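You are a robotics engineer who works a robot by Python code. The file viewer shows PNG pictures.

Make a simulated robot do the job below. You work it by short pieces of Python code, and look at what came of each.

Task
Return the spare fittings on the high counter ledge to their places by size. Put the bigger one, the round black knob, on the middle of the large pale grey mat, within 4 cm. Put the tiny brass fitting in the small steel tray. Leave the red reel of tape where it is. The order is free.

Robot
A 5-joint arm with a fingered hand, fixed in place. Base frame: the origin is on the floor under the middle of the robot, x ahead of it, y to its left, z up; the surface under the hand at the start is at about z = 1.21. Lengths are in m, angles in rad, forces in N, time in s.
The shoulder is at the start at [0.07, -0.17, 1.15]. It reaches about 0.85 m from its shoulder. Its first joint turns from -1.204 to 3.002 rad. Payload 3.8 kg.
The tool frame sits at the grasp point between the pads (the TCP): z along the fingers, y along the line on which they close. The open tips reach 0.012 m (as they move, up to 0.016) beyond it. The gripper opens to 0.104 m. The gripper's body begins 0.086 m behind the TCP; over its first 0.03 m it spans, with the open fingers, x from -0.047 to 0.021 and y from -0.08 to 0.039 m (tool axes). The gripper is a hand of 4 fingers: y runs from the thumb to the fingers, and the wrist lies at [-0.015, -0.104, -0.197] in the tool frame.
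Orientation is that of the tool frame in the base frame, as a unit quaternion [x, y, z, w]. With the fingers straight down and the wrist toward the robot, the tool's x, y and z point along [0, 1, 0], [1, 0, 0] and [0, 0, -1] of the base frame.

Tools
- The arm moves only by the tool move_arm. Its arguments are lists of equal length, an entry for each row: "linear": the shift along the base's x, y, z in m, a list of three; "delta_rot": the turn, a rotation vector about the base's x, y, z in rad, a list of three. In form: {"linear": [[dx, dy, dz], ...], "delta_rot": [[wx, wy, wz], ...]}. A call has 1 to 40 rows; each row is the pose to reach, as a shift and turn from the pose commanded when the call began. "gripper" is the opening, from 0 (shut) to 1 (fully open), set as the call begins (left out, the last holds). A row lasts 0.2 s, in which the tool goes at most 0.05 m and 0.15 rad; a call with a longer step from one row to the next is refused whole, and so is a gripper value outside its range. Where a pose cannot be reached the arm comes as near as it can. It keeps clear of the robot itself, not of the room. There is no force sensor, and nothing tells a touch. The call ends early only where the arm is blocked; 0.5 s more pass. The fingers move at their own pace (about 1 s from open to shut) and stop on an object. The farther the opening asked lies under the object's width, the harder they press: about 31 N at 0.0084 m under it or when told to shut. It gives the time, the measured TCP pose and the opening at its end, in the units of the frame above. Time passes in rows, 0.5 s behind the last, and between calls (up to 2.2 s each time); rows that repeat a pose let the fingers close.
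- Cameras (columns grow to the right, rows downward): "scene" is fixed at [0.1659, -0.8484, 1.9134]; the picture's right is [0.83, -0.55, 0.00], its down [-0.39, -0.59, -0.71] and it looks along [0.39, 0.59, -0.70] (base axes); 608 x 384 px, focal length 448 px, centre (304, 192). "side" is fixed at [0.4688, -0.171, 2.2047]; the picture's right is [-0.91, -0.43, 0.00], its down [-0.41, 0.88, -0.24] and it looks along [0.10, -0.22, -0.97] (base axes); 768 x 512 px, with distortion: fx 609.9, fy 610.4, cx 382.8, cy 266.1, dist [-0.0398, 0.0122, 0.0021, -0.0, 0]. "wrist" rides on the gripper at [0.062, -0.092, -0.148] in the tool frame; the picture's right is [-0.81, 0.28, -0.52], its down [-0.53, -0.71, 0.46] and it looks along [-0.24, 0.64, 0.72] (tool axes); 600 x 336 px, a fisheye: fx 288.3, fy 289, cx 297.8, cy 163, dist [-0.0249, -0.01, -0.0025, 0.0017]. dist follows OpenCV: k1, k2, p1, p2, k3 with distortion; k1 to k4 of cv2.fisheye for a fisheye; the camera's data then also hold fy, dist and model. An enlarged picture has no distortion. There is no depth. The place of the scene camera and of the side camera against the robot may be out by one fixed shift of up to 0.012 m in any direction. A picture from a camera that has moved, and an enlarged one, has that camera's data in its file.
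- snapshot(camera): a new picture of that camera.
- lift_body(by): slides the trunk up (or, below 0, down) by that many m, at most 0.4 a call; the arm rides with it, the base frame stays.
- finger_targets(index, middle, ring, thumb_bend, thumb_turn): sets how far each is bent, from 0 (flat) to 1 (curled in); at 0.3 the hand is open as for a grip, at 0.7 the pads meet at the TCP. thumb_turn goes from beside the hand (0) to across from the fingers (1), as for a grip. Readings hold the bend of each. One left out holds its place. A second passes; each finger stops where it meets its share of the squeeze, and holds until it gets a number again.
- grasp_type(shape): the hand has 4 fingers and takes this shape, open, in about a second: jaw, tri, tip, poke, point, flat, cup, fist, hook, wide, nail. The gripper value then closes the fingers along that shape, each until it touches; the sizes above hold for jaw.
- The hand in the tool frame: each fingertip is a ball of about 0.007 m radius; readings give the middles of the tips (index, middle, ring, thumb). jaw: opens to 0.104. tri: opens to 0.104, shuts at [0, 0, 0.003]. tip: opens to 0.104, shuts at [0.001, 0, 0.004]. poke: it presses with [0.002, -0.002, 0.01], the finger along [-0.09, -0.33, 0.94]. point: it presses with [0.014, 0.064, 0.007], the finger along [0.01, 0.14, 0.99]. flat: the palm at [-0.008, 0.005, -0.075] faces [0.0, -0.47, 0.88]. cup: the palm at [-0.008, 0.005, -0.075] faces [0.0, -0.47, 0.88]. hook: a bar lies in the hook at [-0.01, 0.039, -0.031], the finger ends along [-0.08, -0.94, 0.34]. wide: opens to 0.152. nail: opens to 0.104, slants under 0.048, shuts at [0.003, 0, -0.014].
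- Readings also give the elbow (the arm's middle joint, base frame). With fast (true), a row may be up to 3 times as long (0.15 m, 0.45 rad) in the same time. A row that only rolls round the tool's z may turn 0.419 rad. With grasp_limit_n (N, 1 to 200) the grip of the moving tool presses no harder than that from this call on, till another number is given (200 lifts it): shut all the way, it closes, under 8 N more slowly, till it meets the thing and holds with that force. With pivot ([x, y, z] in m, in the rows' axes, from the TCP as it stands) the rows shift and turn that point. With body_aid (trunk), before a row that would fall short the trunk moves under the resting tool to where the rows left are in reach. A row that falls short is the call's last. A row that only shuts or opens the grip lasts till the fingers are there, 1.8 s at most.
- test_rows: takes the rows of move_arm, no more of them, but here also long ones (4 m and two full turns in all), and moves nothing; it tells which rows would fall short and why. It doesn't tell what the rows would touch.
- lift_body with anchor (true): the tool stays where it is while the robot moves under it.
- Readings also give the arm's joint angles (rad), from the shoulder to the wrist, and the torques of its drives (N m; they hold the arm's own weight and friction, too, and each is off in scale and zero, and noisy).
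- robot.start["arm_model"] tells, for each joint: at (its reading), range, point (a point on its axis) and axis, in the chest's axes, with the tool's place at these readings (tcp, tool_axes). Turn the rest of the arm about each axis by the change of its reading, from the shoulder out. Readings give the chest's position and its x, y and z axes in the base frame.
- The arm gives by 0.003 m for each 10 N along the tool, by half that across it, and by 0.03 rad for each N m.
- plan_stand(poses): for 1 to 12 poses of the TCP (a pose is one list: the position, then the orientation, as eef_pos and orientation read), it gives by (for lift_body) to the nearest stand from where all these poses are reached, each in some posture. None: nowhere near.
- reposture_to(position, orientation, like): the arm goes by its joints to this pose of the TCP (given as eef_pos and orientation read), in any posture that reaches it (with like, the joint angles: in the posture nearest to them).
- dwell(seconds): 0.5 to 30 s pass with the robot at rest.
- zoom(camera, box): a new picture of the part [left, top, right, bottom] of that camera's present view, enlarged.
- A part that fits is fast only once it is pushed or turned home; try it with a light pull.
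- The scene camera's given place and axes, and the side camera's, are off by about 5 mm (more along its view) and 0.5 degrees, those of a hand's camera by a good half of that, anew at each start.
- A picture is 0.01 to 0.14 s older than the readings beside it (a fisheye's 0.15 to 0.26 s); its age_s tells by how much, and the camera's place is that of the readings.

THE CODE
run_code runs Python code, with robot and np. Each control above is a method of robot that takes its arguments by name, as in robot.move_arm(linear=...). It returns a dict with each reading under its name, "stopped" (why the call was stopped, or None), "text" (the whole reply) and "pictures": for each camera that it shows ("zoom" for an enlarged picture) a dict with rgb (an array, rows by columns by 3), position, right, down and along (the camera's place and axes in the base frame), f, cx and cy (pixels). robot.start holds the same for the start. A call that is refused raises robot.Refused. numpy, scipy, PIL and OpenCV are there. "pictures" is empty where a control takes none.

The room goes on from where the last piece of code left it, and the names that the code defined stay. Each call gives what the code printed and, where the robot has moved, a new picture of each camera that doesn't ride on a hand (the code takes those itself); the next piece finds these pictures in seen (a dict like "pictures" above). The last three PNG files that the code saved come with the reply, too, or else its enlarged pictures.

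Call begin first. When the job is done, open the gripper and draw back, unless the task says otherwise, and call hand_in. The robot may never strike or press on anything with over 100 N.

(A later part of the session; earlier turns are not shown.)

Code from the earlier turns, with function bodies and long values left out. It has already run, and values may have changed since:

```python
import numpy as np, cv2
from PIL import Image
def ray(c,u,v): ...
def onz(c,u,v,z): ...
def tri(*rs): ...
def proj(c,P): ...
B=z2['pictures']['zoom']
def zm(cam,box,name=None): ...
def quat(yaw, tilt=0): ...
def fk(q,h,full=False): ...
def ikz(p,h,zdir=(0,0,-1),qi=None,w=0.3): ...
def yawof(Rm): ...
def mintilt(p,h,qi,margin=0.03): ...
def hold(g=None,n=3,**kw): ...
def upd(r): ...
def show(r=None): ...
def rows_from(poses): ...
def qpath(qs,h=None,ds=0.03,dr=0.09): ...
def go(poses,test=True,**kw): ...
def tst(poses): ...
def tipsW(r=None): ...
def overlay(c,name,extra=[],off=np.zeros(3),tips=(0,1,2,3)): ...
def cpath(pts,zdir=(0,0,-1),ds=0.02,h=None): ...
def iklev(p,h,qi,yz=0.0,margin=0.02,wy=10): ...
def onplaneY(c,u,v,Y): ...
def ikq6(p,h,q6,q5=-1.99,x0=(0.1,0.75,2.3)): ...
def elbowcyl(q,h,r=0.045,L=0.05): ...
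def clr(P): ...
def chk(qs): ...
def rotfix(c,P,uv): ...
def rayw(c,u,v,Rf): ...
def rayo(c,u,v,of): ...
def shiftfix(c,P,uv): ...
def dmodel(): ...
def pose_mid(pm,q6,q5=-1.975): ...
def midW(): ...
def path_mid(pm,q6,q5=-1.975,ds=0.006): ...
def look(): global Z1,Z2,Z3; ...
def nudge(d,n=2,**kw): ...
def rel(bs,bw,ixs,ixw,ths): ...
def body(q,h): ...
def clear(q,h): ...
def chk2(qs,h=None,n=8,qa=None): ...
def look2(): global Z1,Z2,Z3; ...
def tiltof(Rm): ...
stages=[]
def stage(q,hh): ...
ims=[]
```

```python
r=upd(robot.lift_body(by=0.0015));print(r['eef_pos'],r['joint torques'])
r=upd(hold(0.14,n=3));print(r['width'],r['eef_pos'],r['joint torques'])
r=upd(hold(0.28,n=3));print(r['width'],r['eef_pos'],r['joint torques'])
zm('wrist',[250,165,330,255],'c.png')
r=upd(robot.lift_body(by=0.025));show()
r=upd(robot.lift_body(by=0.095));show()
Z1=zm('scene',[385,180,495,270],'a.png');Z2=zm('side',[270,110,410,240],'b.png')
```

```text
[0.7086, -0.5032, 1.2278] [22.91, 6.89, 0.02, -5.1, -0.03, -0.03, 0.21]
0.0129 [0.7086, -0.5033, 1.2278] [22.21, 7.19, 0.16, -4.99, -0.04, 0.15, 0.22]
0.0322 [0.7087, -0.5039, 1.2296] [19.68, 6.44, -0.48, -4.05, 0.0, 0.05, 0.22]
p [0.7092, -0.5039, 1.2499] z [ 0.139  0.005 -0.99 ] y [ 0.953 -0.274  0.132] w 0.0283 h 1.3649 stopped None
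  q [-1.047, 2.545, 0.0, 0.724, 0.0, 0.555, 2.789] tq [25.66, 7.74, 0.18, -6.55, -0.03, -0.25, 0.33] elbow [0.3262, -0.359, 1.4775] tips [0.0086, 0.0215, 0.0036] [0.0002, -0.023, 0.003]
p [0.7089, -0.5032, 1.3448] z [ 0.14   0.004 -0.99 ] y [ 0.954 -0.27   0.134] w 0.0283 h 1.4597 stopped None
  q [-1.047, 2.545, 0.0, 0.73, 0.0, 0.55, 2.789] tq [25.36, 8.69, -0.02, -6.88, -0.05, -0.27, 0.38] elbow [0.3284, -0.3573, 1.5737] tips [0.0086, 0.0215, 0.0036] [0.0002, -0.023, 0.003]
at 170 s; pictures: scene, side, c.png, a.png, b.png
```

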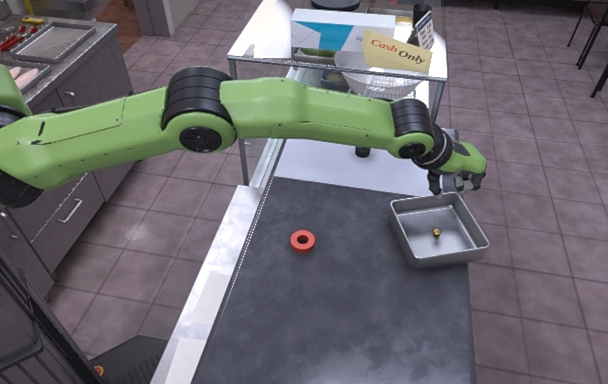

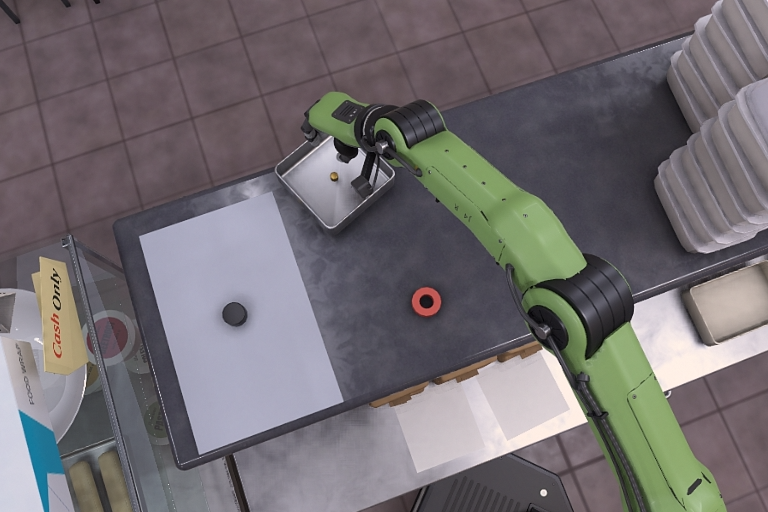

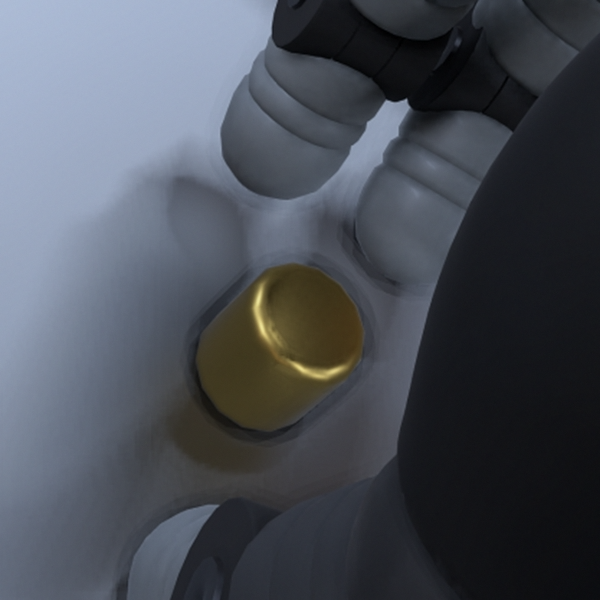

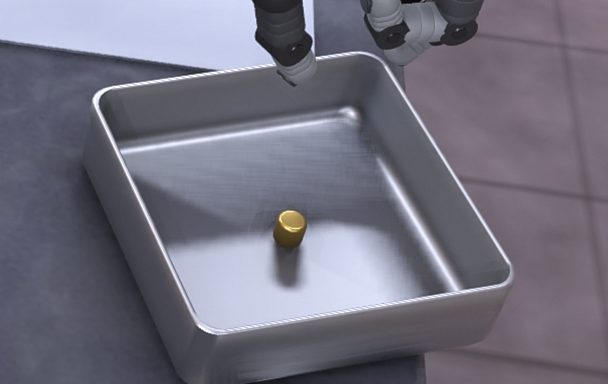

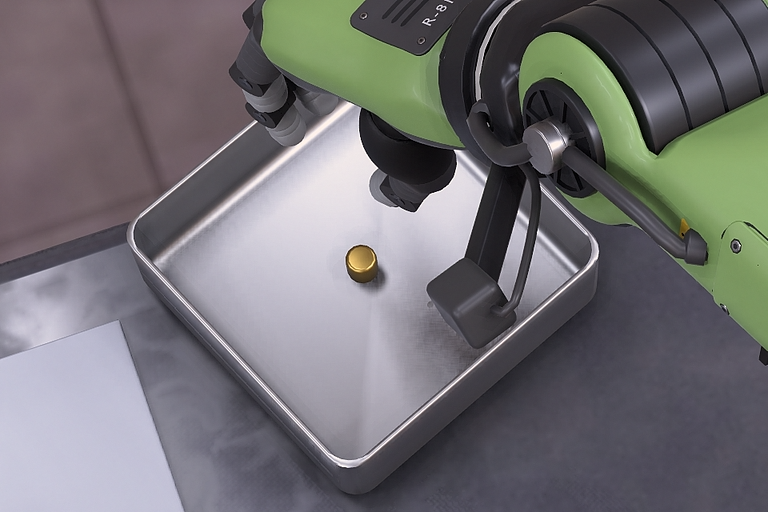

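```python
qb=stages[0][0];chk2([qb],n=4)
ps=qpath([qb],ds=0.025,dr=0.09);go(ps)
r=upd(robot.grasp_type(shape='jaw'));r=upd(hold(1.0,n=3));robot.dwell(seconds=2);show()
F1=zm('side',[60,180,480,480],'a.png')
F2=zm('side',[240,110,435,240],'b.png')
F3=zm('scene',[265,220,335,275])
Image.fromarray(np.hstack([B['rgb'],F3['rgb']])).save('c.png')
```

```text
[-0.9   2.53  0.76  0.81  2.56] tcp [ 0.67 -0.48  1.4 ] el [ 0.31 -0.36  1.61] wr [ 0.56 -0.49  1.59] stack,counter,tray,self [0.28  0.16  0.113 0.42 ]
[-0.74  2.52  0.8   1.07  2.33] tcp [ 0.62 -0.45  1.45] el [ 0.28 -0.37  1.64] wr [ 0.53 -0.5   1.65] stack,counter,tray,self [0.269 0.214 0.167 0.406]
[-0.59  2.5   0.83  1.33  2.1 ] tcp [ 0.56 -0.43  1.5 ] el [ 0.25 -0.37  1.67] wr [ 0.5  -0.5   1.71] stack,counter,tray,self [0.259 0.268 0.226 0.391]
[-0.44  2.49  0.87  1.6   1.87] tcp [ 0.5  -0.41  1.55] el [ 0.21 -0.37  1.69] wr [ 0.46 -0.5   1.76] stack,counter,tray,self [0.25  0.319 0.294 0.376]
p [0.498, -0.41, 1.5561] z [-0.064 -0.015 -0.998] y [ 0.596  0.801 -0.05 ] w 0.0283 h 1.4597 stopped None
  q [-0.436, 2.492, 0.0, 0.869, 0.0, 1.593, 1.869] tq [16.07, 12.05, 0.19, -4.76, 0.02, 0.32, 0.4] elbow [0.2129, -0.3729, 1.695] tips [0.0086, 0.0215, 0.0036] [0.0002, -0.023, 0.003]
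p [0.4977, -0.4099, 1.556] z [-0.064 -0.015 -0.998] y [ 0.595  0.802 -0.05 ] w 0.0964 h 1.4597 stopped None
  q [-0.436, 2.492, 0.0, 0.869, 0.0, 1.593, 1.869] tq [17.02, 12.65, 0.07, -4.8, -0.03, 0.19, 0.23] elbow [0.2129, -0.3729, 1.695] tips [0.006, 0.0591, 0.0024] [-0.0003, -0.0593, 0.0022]
at 179 s; pictures: scene, side, a.png, b.png, c.png
```

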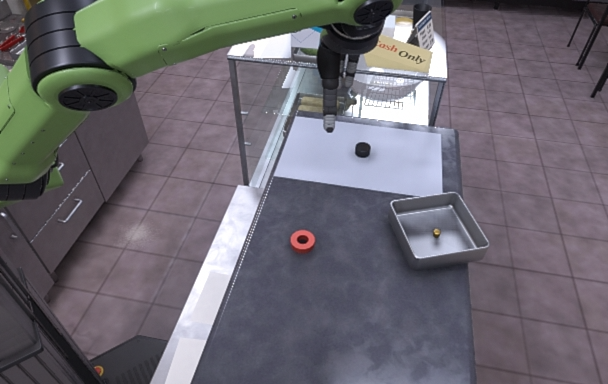

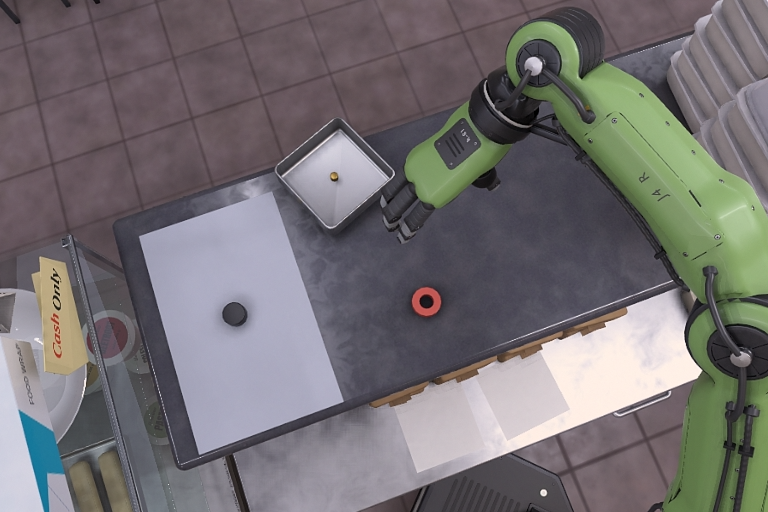

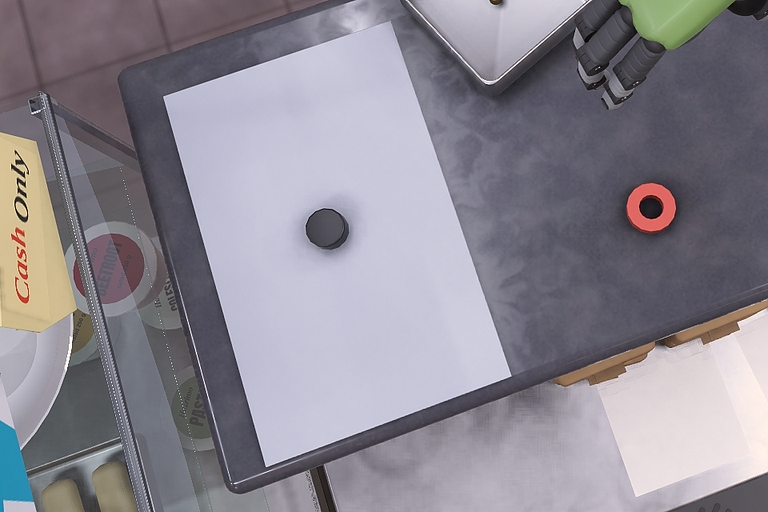

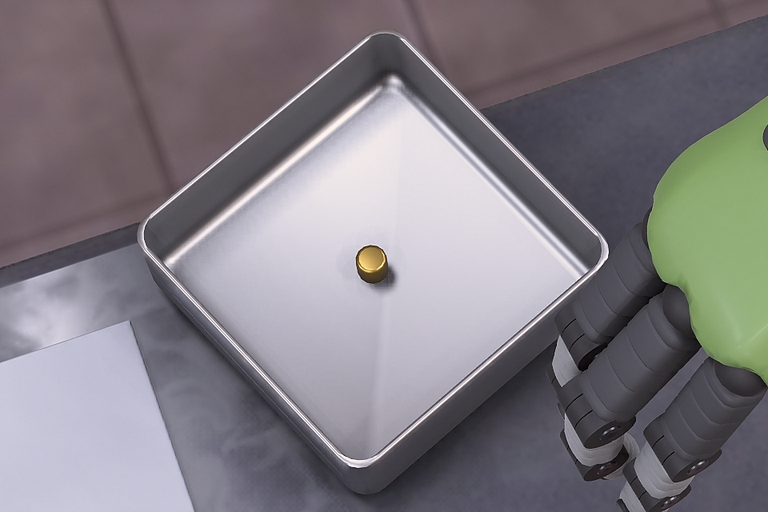

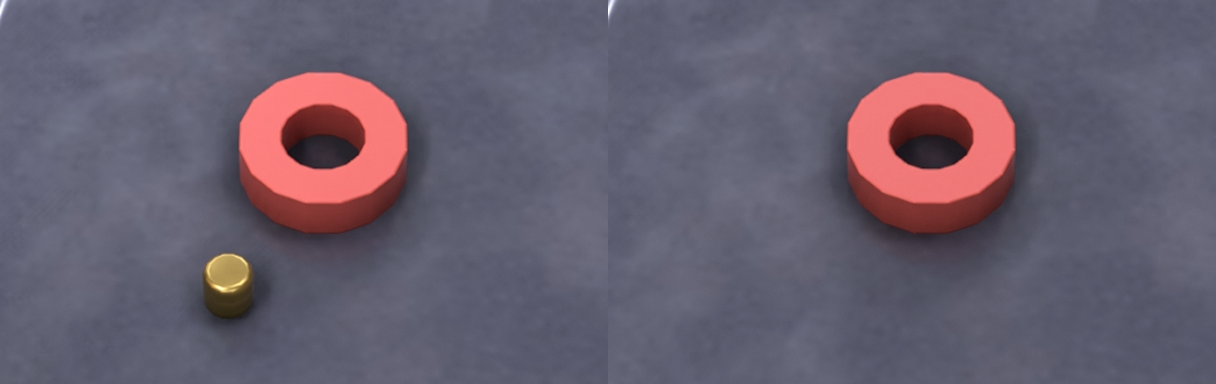

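```python
cs=np.array([onz(F1,*uv,1.202) for uv in [(164,97),(391,20),(511,375),(266,466)]]);c=cs.mean(0)
k=onz(F1,325,228,1.224);print(c,k,np.linalg.norm((c-k)[:2]))
```

```text
[ 0.7579 -0.2177  1.202 ] [ 0.759  -0.2167  1.224 ] 0.0014758512028623032
at 179 s; pictures: none, as the robot has not moved
```

Request:
hand_in()

```text
Handed in.
```

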